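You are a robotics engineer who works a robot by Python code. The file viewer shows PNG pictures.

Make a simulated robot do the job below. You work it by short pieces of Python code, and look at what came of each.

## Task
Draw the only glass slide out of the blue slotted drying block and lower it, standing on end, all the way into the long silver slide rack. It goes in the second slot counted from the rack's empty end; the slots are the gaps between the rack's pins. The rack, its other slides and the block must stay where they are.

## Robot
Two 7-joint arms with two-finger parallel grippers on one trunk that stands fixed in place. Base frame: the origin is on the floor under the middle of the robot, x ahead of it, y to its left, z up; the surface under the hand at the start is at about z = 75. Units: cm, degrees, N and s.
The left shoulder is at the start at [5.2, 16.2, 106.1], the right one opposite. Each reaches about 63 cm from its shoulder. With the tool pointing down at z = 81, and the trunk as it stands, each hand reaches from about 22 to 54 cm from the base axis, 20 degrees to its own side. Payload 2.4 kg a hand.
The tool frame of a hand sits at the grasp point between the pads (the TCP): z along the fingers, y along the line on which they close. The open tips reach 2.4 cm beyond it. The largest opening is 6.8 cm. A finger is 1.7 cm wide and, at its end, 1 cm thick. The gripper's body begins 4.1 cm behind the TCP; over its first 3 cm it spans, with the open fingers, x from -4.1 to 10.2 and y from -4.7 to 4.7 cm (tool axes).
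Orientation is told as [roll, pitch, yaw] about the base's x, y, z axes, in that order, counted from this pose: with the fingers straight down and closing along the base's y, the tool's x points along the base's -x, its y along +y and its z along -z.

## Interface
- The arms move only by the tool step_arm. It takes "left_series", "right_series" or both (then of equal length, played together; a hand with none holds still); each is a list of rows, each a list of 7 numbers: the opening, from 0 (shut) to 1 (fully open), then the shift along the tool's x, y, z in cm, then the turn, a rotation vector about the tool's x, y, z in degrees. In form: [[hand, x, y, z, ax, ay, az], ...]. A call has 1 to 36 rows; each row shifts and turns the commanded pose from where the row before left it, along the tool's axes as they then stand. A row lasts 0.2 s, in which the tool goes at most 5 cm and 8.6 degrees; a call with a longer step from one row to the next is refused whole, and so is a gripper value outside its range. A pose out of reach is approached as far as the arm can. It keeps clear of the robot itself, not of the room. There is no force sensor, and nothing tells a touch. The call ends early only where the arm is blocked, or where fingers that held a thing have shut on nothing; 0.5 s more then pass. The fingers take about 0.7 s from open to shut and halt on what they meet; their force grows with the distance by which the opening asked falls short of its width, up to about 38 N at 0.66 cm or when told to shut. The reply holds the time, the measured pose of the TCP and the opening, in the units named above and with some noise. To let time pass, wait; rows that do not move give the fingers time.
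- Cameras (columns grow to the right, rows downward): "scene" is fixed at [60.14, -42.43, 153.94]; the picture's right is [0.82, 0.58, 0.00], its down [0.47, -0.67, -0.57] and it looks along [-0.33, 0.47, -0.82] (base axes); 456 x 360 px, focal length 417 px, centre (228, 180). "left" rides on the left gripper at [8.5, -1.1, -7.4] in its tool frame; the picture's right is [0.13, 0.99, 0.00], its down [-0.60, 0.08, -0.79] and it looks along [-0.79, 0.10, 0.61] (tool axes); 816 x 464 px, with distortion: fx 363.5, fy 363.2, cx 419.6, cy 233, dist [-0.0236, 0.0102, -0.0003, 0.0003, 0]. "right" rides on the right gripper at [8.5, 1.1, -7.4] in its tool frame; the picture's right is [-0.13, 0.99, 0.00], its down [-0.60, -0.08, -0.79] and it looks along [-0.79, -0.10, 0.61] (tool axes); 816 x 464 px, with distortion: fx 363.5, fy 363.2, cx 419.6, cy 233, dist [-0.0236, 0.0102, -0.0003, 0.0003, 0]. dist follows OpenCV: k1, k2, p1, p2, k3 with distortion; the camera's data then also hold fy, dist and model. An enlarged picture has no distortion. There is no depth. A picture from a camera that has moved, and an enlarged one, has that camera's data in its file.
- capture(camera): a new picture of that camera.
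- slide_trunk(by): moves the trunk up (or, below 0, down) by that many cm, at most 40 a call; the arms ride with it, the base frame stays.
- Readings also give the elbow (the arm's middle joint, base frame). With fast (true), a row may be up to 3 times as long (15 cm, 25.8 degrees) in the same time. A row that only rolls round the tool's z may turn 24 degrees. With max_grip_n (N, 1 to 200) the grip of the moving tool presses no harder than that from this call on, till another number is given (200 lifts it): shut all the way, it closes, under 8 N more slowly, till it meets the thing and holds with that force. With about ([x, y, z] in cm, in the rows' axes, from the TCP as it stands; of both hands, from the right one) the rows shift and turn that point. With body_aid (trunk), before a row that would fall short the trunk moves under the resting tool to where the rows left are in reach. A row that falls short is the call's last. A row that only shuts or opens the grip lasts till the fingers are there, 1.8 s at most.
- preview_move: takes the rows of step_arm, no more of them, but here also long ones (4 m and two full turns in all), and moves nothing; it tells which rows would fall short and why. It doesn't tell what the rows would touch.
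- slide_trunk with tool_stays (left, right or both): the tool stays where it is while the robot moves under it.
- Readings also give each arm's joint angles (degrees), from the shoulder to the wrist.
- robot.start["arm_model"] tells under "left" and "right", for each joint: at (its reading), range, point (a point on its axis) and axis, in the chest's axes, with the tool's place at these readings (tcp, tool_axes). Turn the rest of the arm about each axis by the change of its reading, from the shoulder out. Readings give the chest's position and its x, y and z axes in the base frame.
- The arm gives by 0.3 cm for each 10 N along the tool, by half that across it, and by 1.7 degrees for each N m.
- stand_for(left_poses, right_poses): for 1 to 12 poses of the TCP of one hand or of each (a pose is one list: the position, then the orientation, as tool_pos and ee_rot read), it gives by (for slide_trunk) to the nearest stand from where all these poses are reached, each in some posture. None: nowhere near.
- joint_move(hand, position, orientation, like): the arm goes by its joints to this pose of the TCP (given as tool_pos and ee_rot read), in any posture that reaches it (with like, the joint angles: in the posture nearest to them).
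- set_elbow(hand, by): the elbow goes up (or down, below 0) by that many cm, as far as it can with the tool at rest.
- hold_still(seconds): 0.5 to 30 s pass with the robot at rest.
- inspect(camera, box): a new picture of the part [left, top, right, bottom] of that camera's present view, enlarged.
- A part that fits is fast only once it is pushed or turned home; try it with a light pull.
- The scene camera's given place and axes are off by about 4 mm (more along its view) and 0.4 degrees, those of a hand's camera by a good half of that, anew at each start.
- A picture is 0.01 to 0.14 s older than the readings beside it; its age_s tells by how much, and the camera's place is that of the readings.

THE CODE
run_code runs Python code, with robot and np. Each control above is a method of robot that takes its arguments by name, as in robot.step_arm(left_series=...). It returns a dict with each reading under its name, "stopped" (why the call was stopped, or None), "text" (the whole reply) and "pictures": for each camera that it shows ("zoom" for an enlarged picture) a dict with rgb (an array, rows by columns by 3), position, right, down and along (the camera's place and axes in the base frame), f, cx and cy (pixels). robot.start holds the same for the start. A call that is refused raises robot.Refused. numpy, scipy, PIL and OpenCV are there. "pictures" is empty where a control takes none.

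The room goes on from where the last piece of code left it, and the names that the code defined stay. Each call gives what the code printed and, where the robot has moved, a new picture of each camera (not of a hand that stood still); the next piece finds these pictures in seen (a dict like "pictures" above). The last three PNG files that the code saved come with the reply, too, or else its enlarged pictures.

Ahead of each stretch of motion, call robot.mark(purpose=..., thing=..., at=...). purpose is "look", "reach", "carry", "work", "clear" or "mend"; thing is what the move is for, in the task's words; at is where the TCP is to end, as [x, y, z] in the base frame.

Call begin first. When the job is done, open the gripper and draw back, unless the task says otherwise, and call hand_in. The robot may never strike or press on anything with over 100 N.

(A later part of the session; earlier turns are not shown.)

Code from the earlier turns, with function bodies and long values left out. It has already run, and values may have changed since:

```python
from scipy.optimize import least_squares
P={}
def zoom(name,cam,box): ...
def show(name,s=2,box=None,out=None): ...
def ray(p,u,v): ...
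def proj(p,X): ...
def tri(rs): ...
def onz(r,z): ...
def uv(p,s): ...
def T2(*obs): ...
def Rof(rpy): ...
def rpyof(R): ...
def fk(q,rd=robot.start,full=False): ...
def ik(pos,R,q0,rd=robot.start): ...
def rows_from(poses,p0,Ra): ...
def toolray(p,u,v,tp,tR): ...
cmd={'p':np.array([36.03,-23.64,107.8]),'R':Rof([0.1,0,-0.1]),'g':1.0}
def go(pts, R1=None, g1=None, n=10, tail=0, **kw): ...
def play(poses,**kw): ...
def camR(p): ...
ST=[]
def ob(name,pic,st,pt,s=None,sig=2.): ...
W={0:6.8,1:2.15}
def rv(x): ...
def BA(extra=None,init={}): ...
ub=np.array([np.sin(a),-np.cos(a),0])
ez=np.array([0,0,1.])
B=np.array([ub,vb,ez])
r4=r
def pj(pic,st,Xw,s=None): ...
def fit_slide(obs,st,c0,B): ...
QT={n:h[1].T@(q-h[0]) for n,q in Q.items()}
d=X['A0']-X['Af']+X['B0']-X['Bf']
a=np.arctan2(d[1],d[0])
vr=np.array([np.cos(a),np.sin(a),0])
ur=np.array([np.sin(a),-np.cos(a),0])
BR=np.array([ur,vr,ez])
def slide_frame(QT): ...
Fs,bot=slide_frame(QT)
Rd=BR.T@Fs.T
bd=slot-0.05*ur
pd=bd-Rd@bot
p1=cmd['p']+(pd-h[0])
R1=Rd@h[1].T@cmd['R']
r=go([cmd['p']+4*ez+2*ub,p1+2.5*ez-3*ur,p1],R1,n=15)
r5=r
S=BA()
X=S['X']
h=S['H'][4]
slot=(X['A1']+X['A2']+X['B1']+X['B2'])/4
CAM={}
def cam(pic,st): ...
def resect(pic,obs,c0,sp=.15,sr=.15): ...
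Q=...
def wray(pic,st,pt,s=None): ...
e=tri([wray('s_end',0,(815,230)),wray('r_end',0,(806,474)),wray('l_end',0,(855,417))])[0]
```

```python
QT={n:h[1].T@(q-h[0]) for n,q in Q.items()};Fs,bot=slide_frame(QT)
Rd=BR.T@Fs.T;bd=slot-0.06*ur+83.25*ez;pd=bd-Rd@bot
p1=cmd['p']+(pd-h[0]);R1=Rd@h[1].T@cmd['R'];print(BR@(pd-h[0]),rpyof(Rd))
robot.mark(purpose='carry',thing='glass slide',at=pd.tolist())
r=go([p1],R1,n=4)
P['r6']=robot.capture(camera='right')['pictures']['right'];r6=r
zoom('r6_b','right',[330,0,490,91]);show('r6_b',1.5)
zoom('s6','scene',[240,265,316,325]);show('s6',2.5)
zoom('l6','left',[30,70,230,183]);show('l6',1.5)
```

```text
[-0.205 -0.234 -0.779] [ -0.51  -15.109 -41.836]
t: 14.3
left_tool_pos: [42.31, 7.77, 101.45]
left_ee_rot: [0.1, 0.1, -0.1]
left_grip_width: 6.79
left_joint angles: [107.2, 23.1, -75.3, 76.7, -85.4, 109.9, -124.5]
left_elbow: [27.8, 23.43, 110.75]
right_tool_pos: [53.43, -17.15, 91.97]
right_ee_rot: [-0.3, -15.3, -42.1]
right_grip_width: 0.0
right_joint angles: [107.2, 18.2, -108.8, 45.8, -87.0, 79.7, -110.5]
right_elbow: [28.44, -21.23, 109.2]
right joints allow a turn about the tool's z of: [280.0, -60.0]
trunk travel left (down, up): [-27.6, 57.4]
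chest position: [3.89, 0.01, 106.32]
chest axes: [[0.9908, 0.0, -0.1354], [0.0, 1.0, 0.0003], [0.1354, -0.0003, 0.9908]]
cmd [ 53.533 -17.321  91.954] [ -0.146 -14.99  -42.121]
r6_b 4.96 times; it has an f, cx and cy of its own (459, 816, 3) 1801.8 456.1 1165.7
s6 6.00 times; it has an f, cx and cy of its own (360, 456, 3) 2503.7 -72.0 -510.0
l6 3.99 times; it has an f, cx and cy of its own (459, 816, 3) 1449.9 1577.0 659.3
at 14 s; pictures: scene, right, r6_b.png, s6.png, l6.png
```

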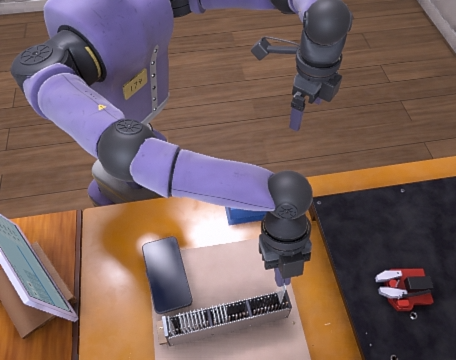

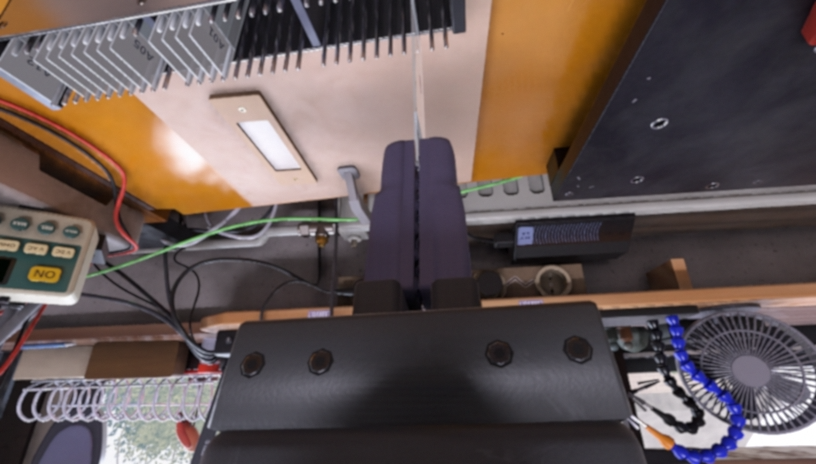

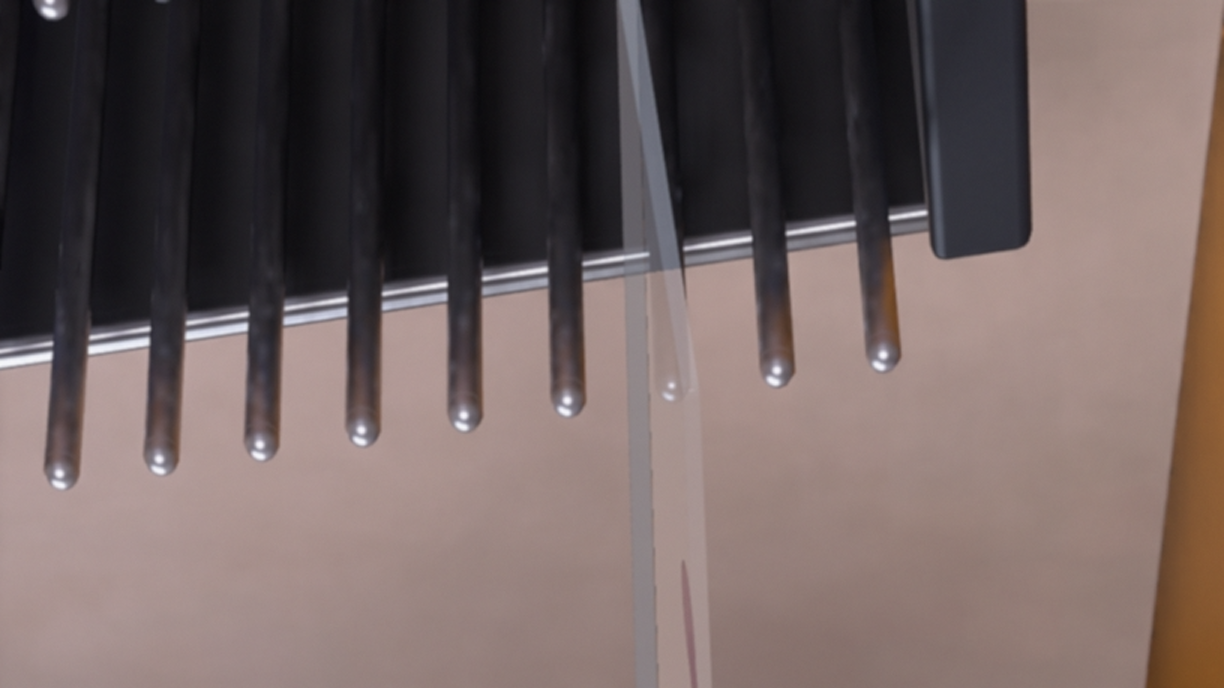

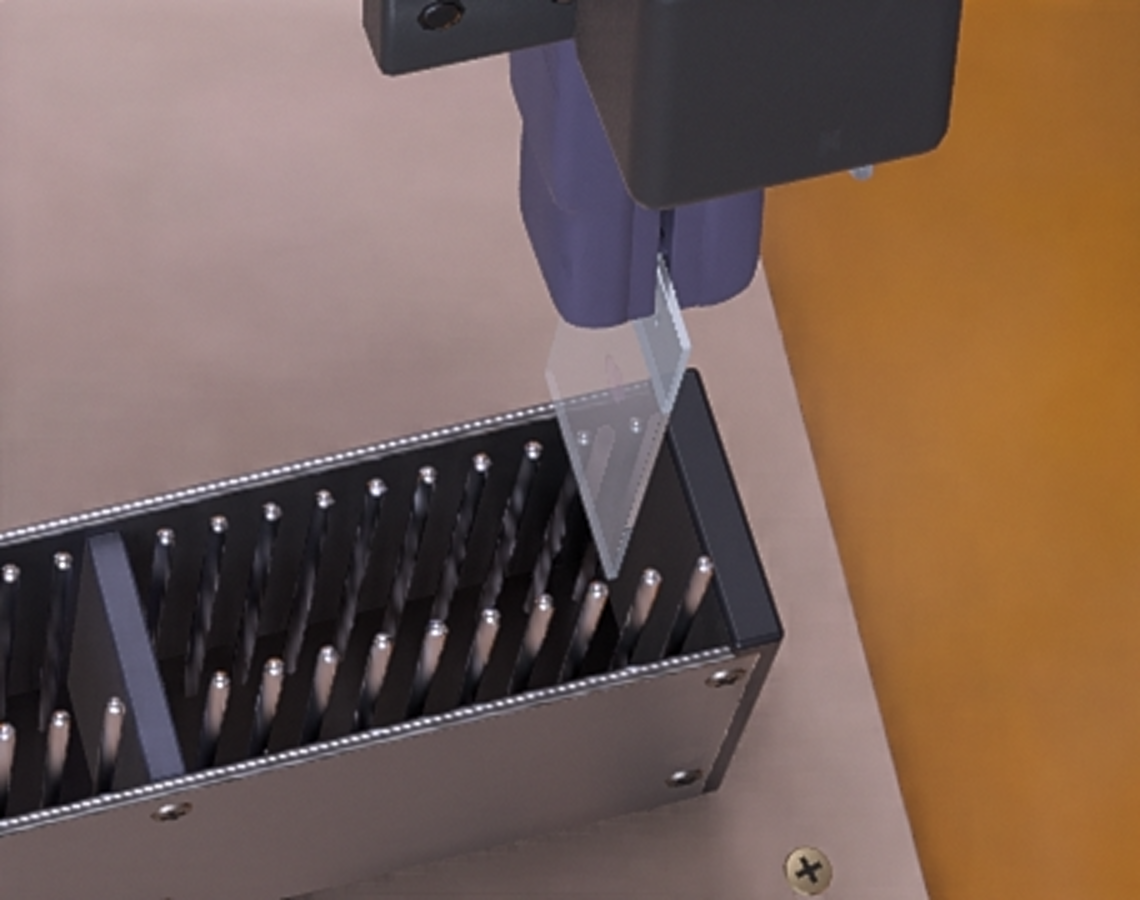

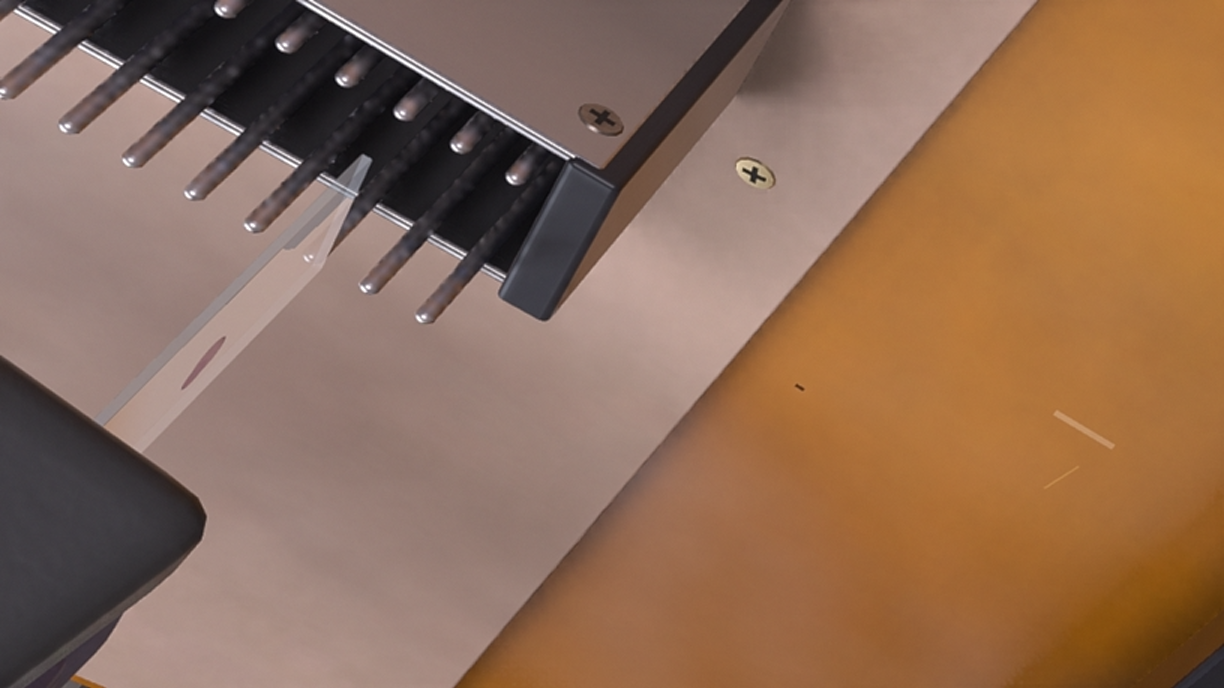

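```python
def fit_hand(rd,robs,sobs):
    p0=np.array(rd['right_tool_pos']);Ra=Rof(rd['right_ee_rot'])
    def f(x):
        hp=p0+x[:3];hR=rv(x[3:])@Ra;res=[]
        for n,pic,pt in robs:
            CAM[pic]=(hp+hR@S['m'][0],hR@S['m'][1]);res.append((pj(pic,0,X[n])-pt)/2)
        for n,pic,pt in sobs: res.append((pj(pic,0,hp+hR@QT[n])-pt)/2)
        return np.r_[np.ravel(res),x[:3]/.1,x[3:]/.15]
    s=least_squares(f,np.zeros(6));f(s.x);print(s.x,s.fun.round(1))
    h=(p0+s.x[:3],rv(s.x[3:])@Ra)
    for n in ('nt','ft','nb','fb','Fa','Fb'): print(n,BR@(h[0]+h[1]@QT[n]-slot))
    print('hand-cmd',BR@(h[0]-cmd['p']),rpyof(h[1])-rpyof(cmd['R']))
    return h
QT['Fa']=np.array([.85,0,2.4]);QT['Fb']=np.array([-.85,0,2.4])
resect('l6',[('A0',(516,176)),('A1',(461,143)),('A2',(404,111)),('A3',(346,77)),('B0',(425,315)),('B1',(369.5,285)),('B3',(254,224)),('B5',(131,159)),('ue',(601,119)),('bs1',(755,173))],S['l'])
h=fit_hand(r6,[('B0','r6_b',(883,356)),('B1','r6_b',(777,371)),('B3','r6_b',(568,401)),('B5','r6_b',(363,430)),('B8','r6_b',(61,473)),('A8','r6_b',(-56,18))][:5],[('fb','s6',(611,579)),('nb','s6',(549,374)),('ft','s6',(686,348)),('nb','l6',(366,157)),('fb','l6',(319,263))])
```

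```text
l6 [ 0.054 -0.001 -0.072  0.054  0.019 -0.002] 0.5888893178246993
[-0.068  0.024 -0.045 -0.113  0.08  -0.06 ] [ 0.4 -0.2  0.1 -0.2 -0.  -0.4 -0.9 -0.1 -1.1  0.4 -1.7 -1.3 -1.9 -0.2
 -0.4  0.8  1.3 -0.4 -0.6  1.  -0.7  0.2 -0.5 -0.8  0.5 -0.4]
nt [-1.5   -0.19  90.411]
ft [ 0.936 -0.202 90.42 ]
nb [-1.473 -0.182 83.06 ]
fb [ 0.963 -0.194 83.069]
Fa [-1.273 -0.193 89.386]
Fb [ 0.367 -0.215 89.835]
hand-cmd [-0.257  0.034 -0.029] [-0.296 -0.327 -0.002]
at 14 s; pictures: none, as the robot has not moved
```

```python
d=0.17*ur+0.17*vr+0.02*ez
robot.mark(purpose='carry',thing='glass slide',at=(h[0]+d).tolist())
r=go([cmd['p']+d],n=3)
def look(k,rbox=[330,0,490,91]):
    zoom(f'r{k}_b','right',rbox);show(f'r{k}_b',1.5)
    zoom(f's{k}','scene',[240,265,316,325]);show(f's{k}',2.5)
    zoom(f'l{k}','left',[30,70,230,183]);show(f'l{k}',1.5)
r7=r;look(7)
```

```text
t: 15.1
left_tool_pos: [42.32, 7.78, 101.44]
left_ee_rot: [0.1, 0.1, -0.1]
left_grip_width: 6.79
left_joint angles: [107.2, 23.1, -75.3, 76.7, -85.4, 109.9, -124.5]
left_elbow: [27.8, 23.43, 110.75]
right_tool_pos: [53.62, -17.15, 91.98]
right_ee_rot: [-0.2, -15.2, -42.0]
right_grip_width: 0.0
right_joint angles: [106.8, 17.1, -108.6, 43.4, -86.7, 79.9, -111.8]
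right_elbow: [28.6, -21.12, 108.98]
right joints allow a turn about the tool's z of: [290.0, -50.0]
trunk travel left (down, up): [-27.6, 57.4]
chest position: [3.9, 0.02, 106.31]
chest axes: [[0.9908, 0.0, -0.1354], [0.0, 1.0, 0.0002], [0.1354, -0.0002, 0.9908]]
cmd [ 53.773 -17.305  91.974] [ -0.146 -14.99  -42.121]
r7_b 4.96 times; it has an f, cx and cy of its own (459, 816, 3) 1801.8 456.1 1165.7
s7 6.00 times; it has an f, cx and cy of its own (360, 456, 3) 2503.7 -72.0 -510.0
l7 3.99 times; it has an f, cx and cy of its own (459, 816, 3) 1449.9 1577.0 659.3
at 15 s; pictures: scene, r7_b.png, s7.png, l7.png
```

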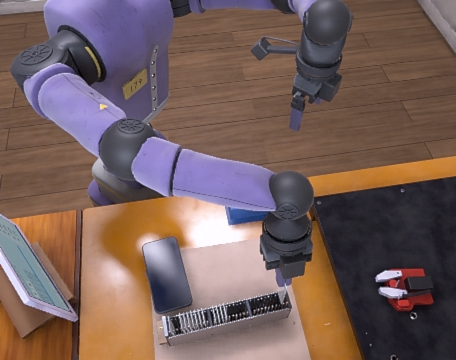

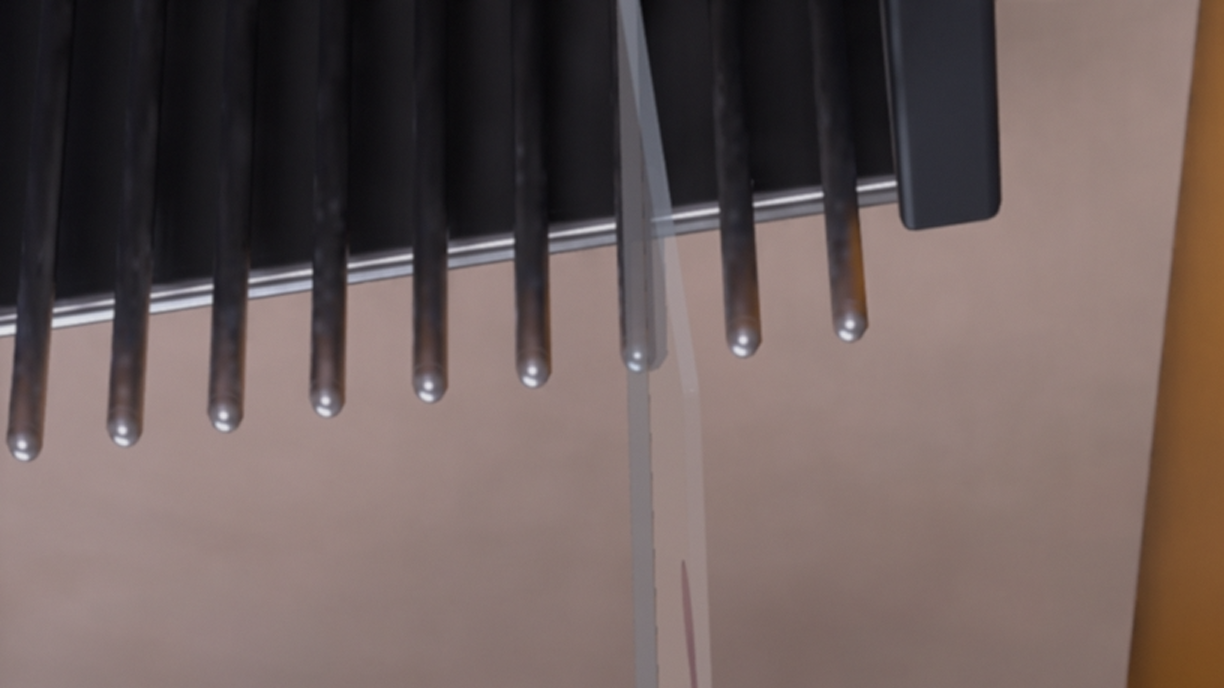

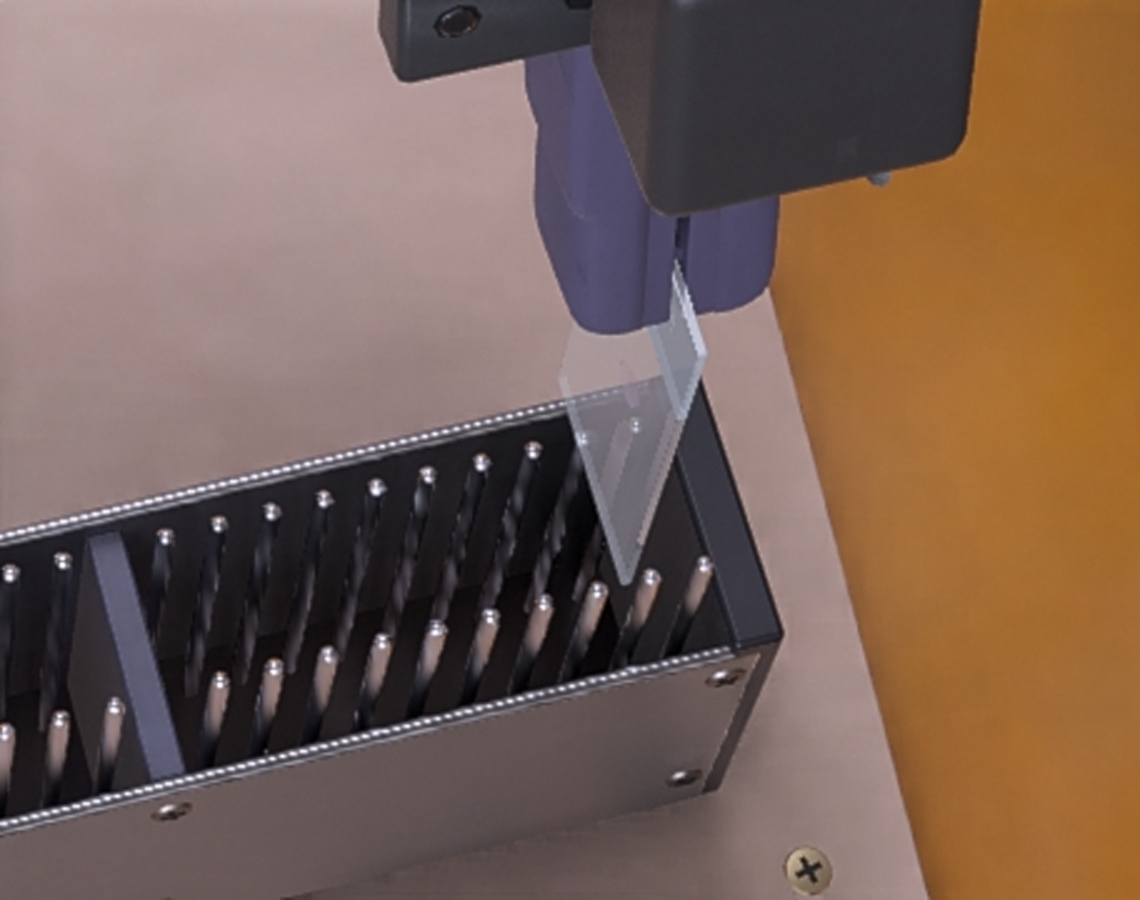

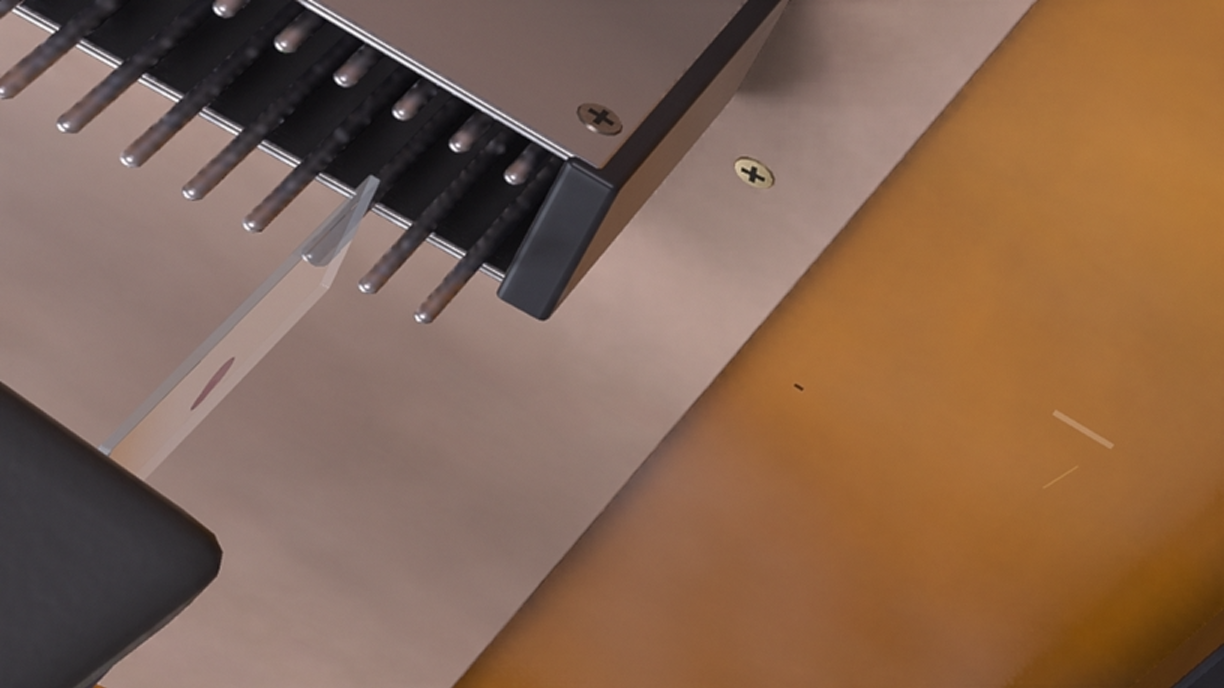

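```python
CAM['l7']=CAM['l5']
h=fit_hand(r7,[('B0','r7_b',(850,325)),('B1','r7_b',(744,340)),('B3','r7_b',(534,371)),('B5','r7_b',(327,401)),('B8','r7_b',(24,445))],[('fb','s7',(624,585)),('nb','s7',(562,380)),('ft','s7',(702,355)),('nb','l7',(375,178)),('fb','l7',(326,287))])
b=BR@(h[0]+h[1]@bot-slot);print(b)
if abs(b[1])<.08 and abs(b[0]+.05)<.12:
    d=-2.6*ez-b[1]*vr+(-.05-b[0])*ur
    robot.mark(purpose='carry',thing='glass slide',at=(h[0]+d).tolist())
    r=go([cmd['p']+d],n=8);r8=r;look(8)
```

```text
[-0.065  0.017  0.054 -0.036 -0.121  0.   ] [ 0.8 -0.1  0.3  0.   0.3 -0.3 -0.  -0.2 -0.5  0.3  1.6 -1.2  0.8 -0.3
  0.7  0.9  0.2 -0.7 -0.4 -1.3 -0.6  0.2  0.5 -0.2 -0.8  0. ]
nt [-1.35  -0.062 90.519]
ft [ 1.086 -0.066 90.528]
nb [-1.323 -0.017 83.169]
fb [ 1.113 -0.021 83.178]
Fa [-1.122 -0.059 89.494]
Fb [ 0.517 -0.078 89.943]
hand-cmd [-0.277 -0.015  0.059] [ 0.002 -0.324  0.106]
[-0.105 -0.019 83.173]
t: 16.8
left_tool_pos: [42.32, 7.78, 101.44]
left_ee_rot: [0.1, 0.1, -0.1]
left_grip_width: 6.79
left_joint angles: [107.2, 23.1, -75.3, 76.7, -85.4, 109.9, -124.5]
left_elbow: [27.8, 23.43, 110.75]
right_tool_pos: [53.58, -17.1, 89.4]
right_ee_rot: [-0.2, -15.3, -42.0]
right_grip_width: 0.0
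right_joint angles: [103.8, 17.3, -109.2, 43.9, -87.8, 76.8, -110.7]
right_elbow: [28.88, -20.92, 108.16]
right joints allow a turn about the tool's z of: [280.0, -60.0]
trunk travel left (down, up): [-27.6, 57.4]
chest position: [3.9, 0.02, 106.31]
chest axes: [[0.9908, 0.0, -0.1354], [0.0, 1.0, 0.0002], [0.1354, -0.0002, 0.9908]]
cmd [ 53.826 -17.327  89.374] [ -0.146 -14.99  -42.121]
r8_b 4.96 times; it has an f, cx and cy of its own (459, 816, 3) 1801.8 456.1 1165.7
s8 6.00 times; it has an f, cx and cy of its own (360, 456, 3) 2503.7 -72.0 -510.0
l8 3.99 times; it has an f, cx and cy of its own (459, 816, 3) 1449.9 1577.0 659.3
at 17 s; pictures: scene, right, r8_b.png, s8.png, l8.png
```

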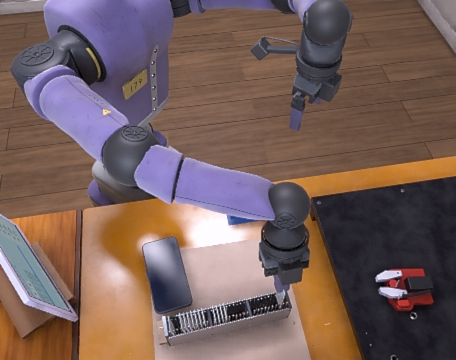

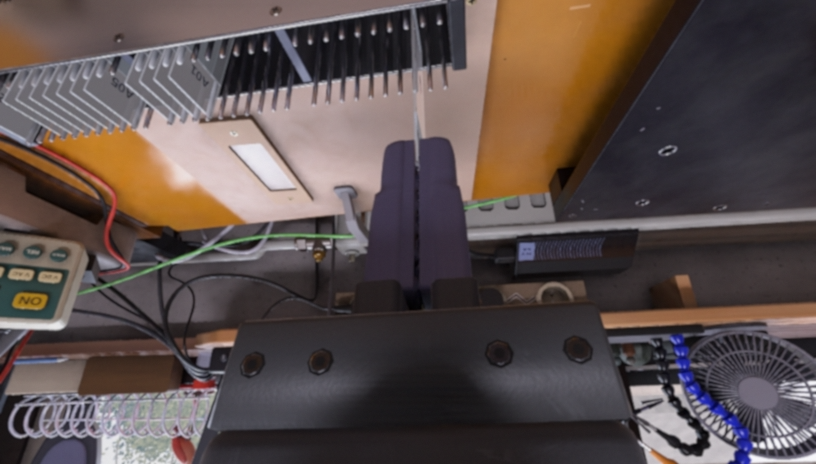

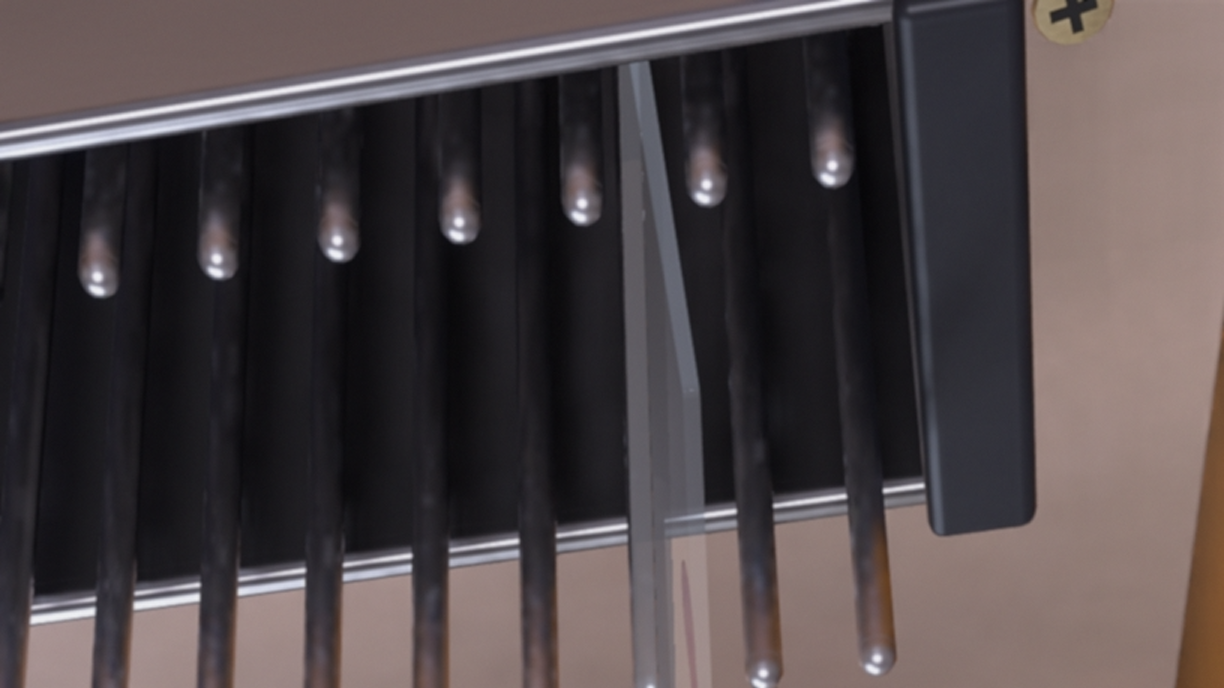

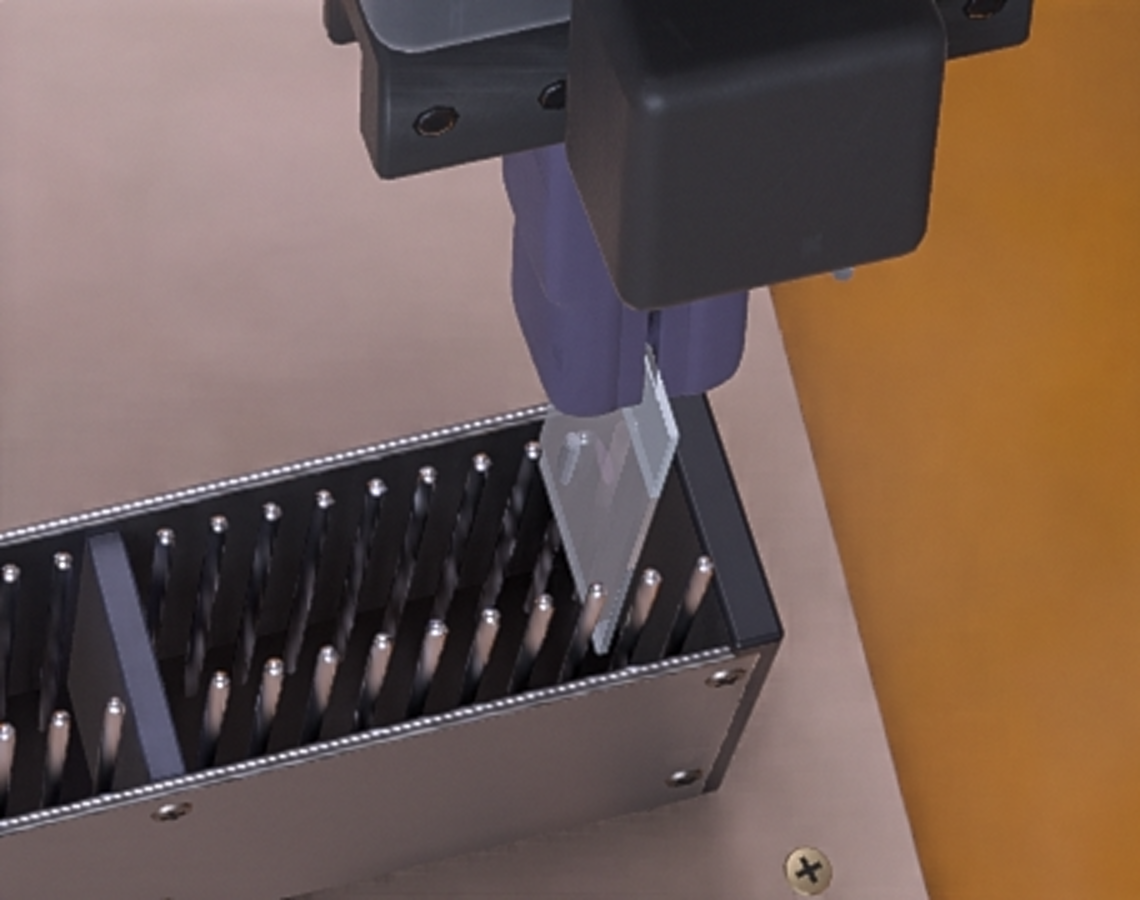

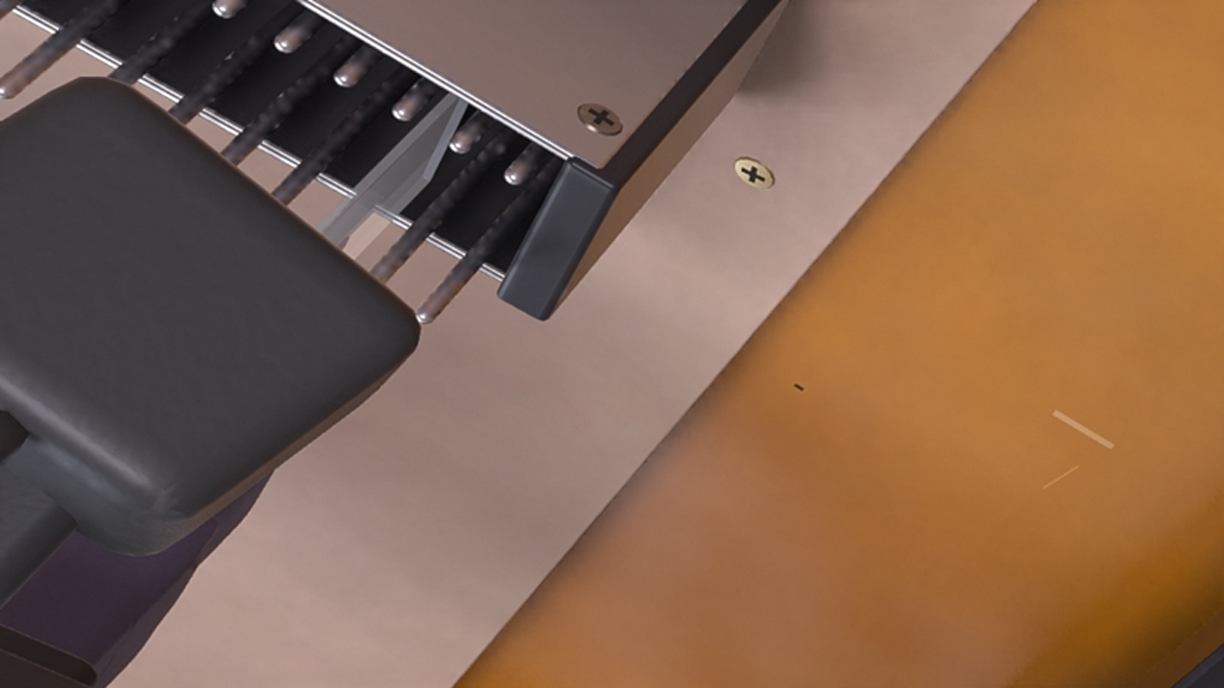

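```python
CAM['l8']=CAM['l5']
h=fit_hand(r8,[('A0','r8_b',(833,168)),('A1','r8_b',(707,187)),('A2','r8_b',(582,205)),('A3','r8_b',(460,223)),('A5','r8_b',(218,259)),('B0','r8_b',(878,658)),('B1','r8_b',(764,673)),('bs1','r8_b',(1074,11))],[('fb','s8',(601,653)),('ft','s8',(675,436)),('fb','l8',(425,177))])
top=BR@(h[0]+h[1]@(QT['nt']+QT['ft'])/2-slot);b=BR@(h[0]+h[1]@bot-slot);m=(top+b)/2;print(top,b)
d=(83.15-top[2])*ez-m[1]*vr+(-.06-m[0])*ur;print(BR@d)
if np.abs((BR@d)[:2]).max()<.16:
    robot.mark(purpose='carry',thing='glass slide',at=(h[0]+d).tolist())
    r=go([cmd['p']+d],n=10);r9=r
    zoom('r9_b','right',[320,85,520,198]);show('r9_b',1.5)
    zoom('r9_a','right',[340,100,500,191]);show('r9_a',1.5)
    zoom('s9','scene',[240,265,316,325]);show('s9',2.5)
```

```text
[-0.025 -0.008  0.08  -0.019  0.032 -0.007] [ 0.7 -0.9  0.2 -0.6  0.6 -0.2 -0.1  0.  -0.   0.7 -0.7  0.9 -0.5  0.6
  0.2 -0.6  0.5 -1.5 -0.2  0.7  1.   0.  -0.3 -0.1  0.8 -0.1  0.2 -0. ]
nt [-1.367 -0.046 87.966]
ft [ 1.069 -0.05  87.974]
nb [-1.344 -0.013 80.615]
fb [ 1.092 -0.017 80.623]
Fa [-1.141 -0.045 86.941]
Fb [ 0.499 -0.063 87.389]
hand-cmd [-0.349 -0.015  0.106] [-0.091 -0.299  0.123]
[-0.149 -0.048 87.97 ] [-0.126 -0.015 80.619]
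[ 0.078  0.031 -4.82 ]
t: 19.3
left_tool_pos: [42.31, 7.79, 101.44]
left_ee_rot: [0.1, 0.1, -0.1]
left_grip_width: 6.79
left_joint angles: [107.2, 23.1, -75.3, 76.7, -85.4, 109.9, -124.5]
left_elbow: [27.8, 23.43, 110.75]
right_tool_pos: [53.75, -17.14, 84.55]
right_ee_rot: [-0.2, -15.2, -42.2]
right_grip_width: 0.0
right_joint angles: [97.1, 15.2, -109.9, 39.4, -89.3, 71.1, -111.2]
right_elbow: [28.7, -20.38, 105.48]
right joints allow a turn about the tool's z of: [280.0, -60.0]
trunk travel left (down, up): [-27.6, 57.4]
chest position: [3.89, 0.02, 106.31]
chest axes: [[0.9908, 0.0, -0.1354], [0.0, 1.0, 0.0002], [0.1354, -0.0002, 0.9908]]
cmd [ 53.906 -17.355  84.555] [ -0.146 -14.99  -42.121]
r9_b 4.03 times; it has an f, cx and cy of its own (459, 816, 3) 1465.9 406.5 600.3
r9_a 5.01 times; it has an f, cx and cy of its own (459, 816, 3) 1821.6 406.0 669.5
s9 6.00 times; it has an f, cx and cy of its own (360, 456, 3) 2503.7 -72.0 -510.0
at 19 s; pictures: scene, right, r9_b.png, r9_a.png, s9.png
```

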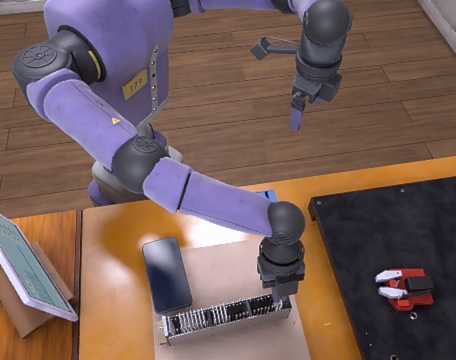

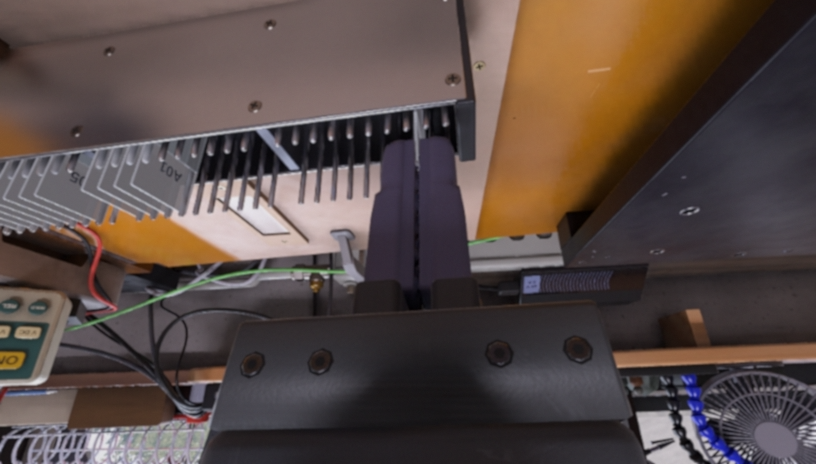

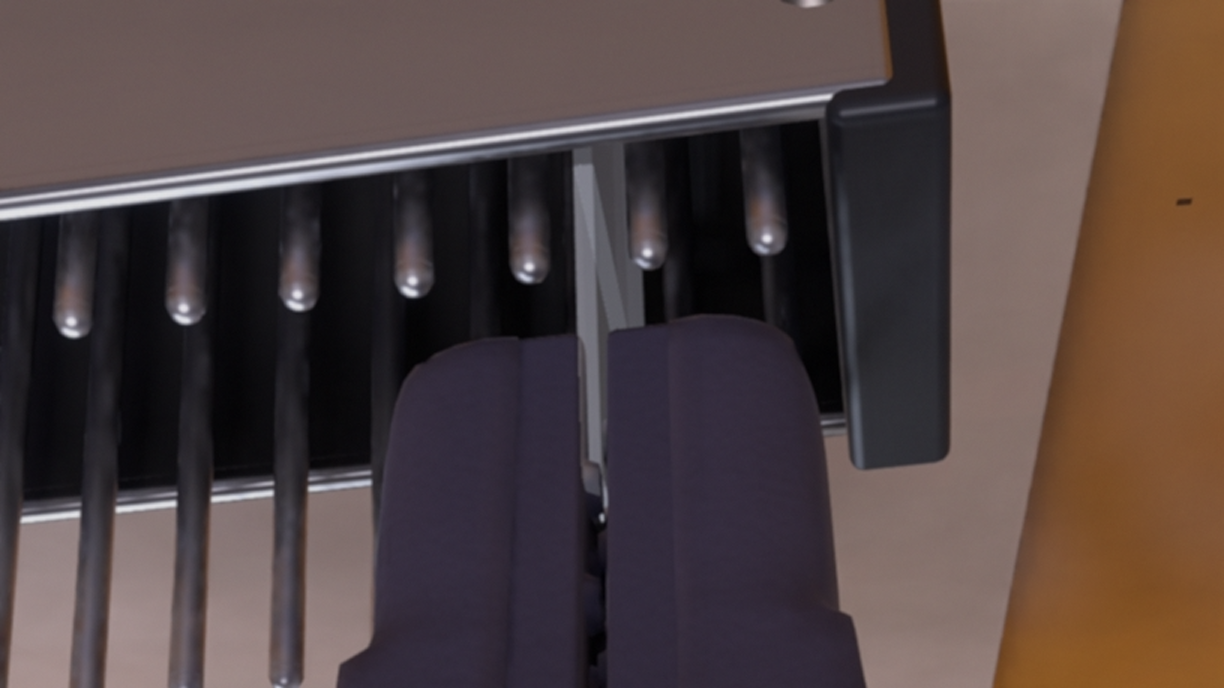

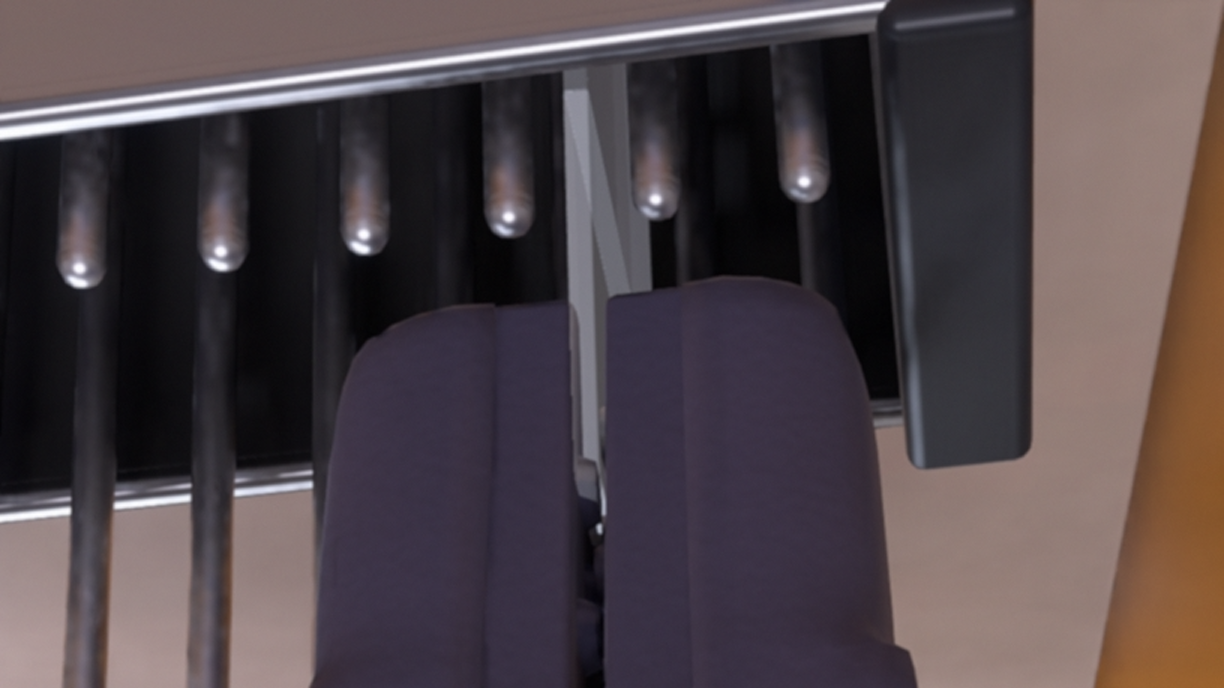

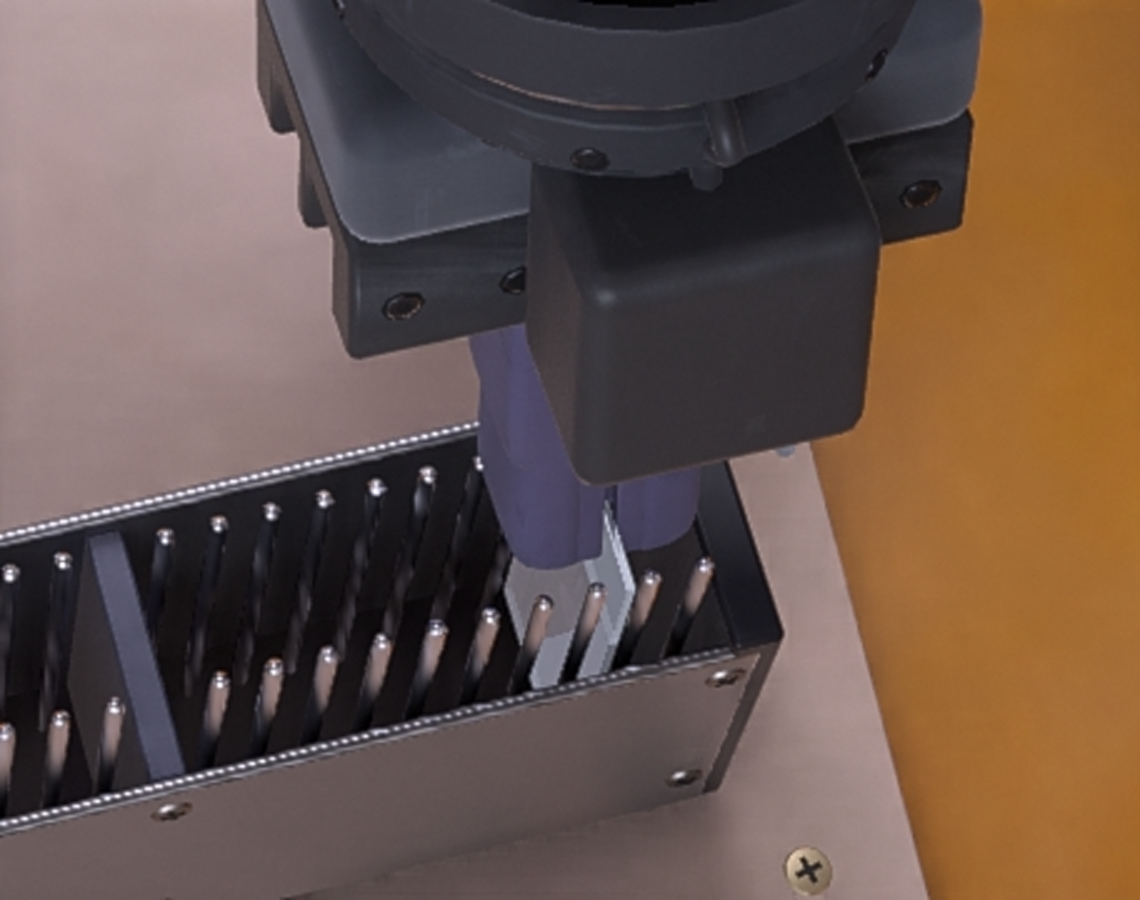

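```python
h=fit_hand(r9,[('A0','r9_b',(767,236)),('A1','r9_b',(648,250)),('A2','r9_b',(530,264)),('A3','r9_b',(414,278)),('A5','r9_b',(185,306))],[('ft','s9',(630,591))])
zoom('r9_c','right',[100,130,280,231]);show('r9_c',1.5);CAM['r9_c']=CAM['r9_b']
print(pj('r9_c',0,X['S4']),pj('r9_c',0,X['S1']),pj('r9_c',0,X['Am2']))
```

```text
[-0.064 -0.013  0.079 -0.018  0.027  0.009] [ 0.8 -0.4 -0.1 -0.1 -0.1  0.2 -0.5  0.2 -0.1  0.2  0.2 -0.1 -0.6 -0.1
  0.8 -0.1  0.2  0.1]
nt [-1.242  0.008 83.116]
ft [ 1.194 -0.003 83.12 ]
nb [-1.231  0.043 75.765]
fb [ 1.205  0.031 75.769]
Fa [-1.017  0.009 82.091]
Fb [ 0.623 -0.015 82.536]
hand-cmd [-0.298  0.007  0.075] [-0.087 -0.202 -0.061]
r9_c 4.44 times; it has an f, cx and cy of its own (459, 816, 3) 1613.3 1437.9 465.2
[216.755 366.994] [-117.276  407.835] [419.187 191.454]
at 19 s; pictures: r9_c.png
```

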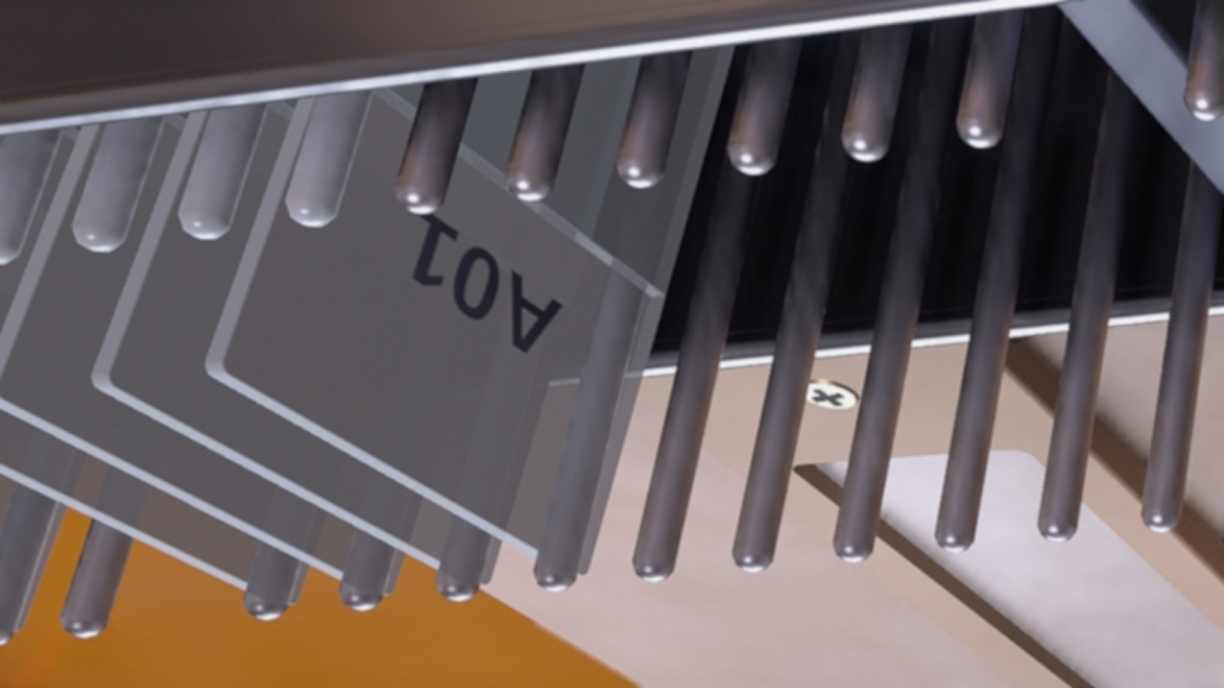

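```python
d=-0.2*ez
robot.mark(purpose='carry',thing='glass slide',at=(h[0]+d).tolist())
r=go([cmd['p']+d],n=3);r10=r
zoom('r10_b','right',[320,85,520,198]);show('r10_b',1.5)
robot.mark(purpose='clear',thing='glass slide',at=(h[0]+d).tolist())
r=play([(0.2,cmd['p'],cmd['R'])]);r11=r
zoom('r11_b','right',[320,85,520,198]);show('r11_b',1.5)
zoom('s11','scene',[240,265,316,325]);show('s11',2.5)
```

```text
t: 19.9
left_tool_pos: [42.32, 7.79, 101.44]
left_ee_rot: [0.1, 0.1, -0.1]
left_grip_width: 6.79
left_joint angles: [107.2, 23.1, -75.3, 76.7, -85.4, 109.9, -124.5]
left_elbow: [27.8, 23.43, 110.75]
right_tool_pos: [53.8, -17.22, 84.43]
right_ee_rot: [-0.2, -15.2, -42.2]
right_grip_width: 0.0
right_joint angles: [96.8, 14.9, -109.8, 38.6, -89.2, 70.9, -111.7]
right_elbow: [29.04, -20.09, 104.89]
right joints allow a turn about the tool's z of: [280.0, -60.0]
trunk travel left (down, up): [-27.6, 57.4]
chest position: [3.9, 0.02, 106.31]
chest axes: [[0.9908, 0.0, -0.1355], [0.0, 1.0, 0.0002], [0.1355, -0.0002, 0.9908]]
cmd [ 53.906 -17.355  84.355] [ -0.146 -14.99  -42.121]
r10_b 4.03 times; it has an f, cx and cy of its own (459, 816, 3) 1465.9 406.5 600.3
t: 20.5
left_tool_pos: [42.32, 7.79, 101.44]
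left_ee_rot: [0.1, 0.1, -0.1]
left_grip_width: 6.79
left_joint angles: [107.2, 23.1, -75.3, 76.7, -85.4, 109.9, -124.5]
left_elbow: [27.8, 23.43, 110.75]
right_tool_pos: [53.77, -17.18, 84.34]
right_ee_rot: [-0.3, -15.2, -42.1]
right_grip_width: 1.42
right_joint angles: [96.7, 14.9, -109.8, 38.5, -89.2, 71.0, -111.8]
right_elbow: [29.04, -20.09, 104.89]
right joints allow a turn about the tool's z of: [280.0, -60.0]
trunk travel left (down, up): [-27.6, 57.4]
chest position: [3.9, 0.02, 106.31]
chest axes: [[0.9908, 0.0, -0.1354], [0.0, 1.0, 0.0002], [0.1354, -0.0002, 0.9908]]
cmd [ 53.906 -17.355  84.355] [ -0.146 -14.99  -42.121]
r11_b 4.03 times; it has an f, cx and cy of its own (459, 816, 3) 1465.9 406.5 600.3
s11 6.00 times; it has an f, cx and cy of its own (360, 456, 3) 2503.7 -72.0 -510.0
at 21 s; pictures: scene, right, r10_b.png, r11_b.png, s11.png
```

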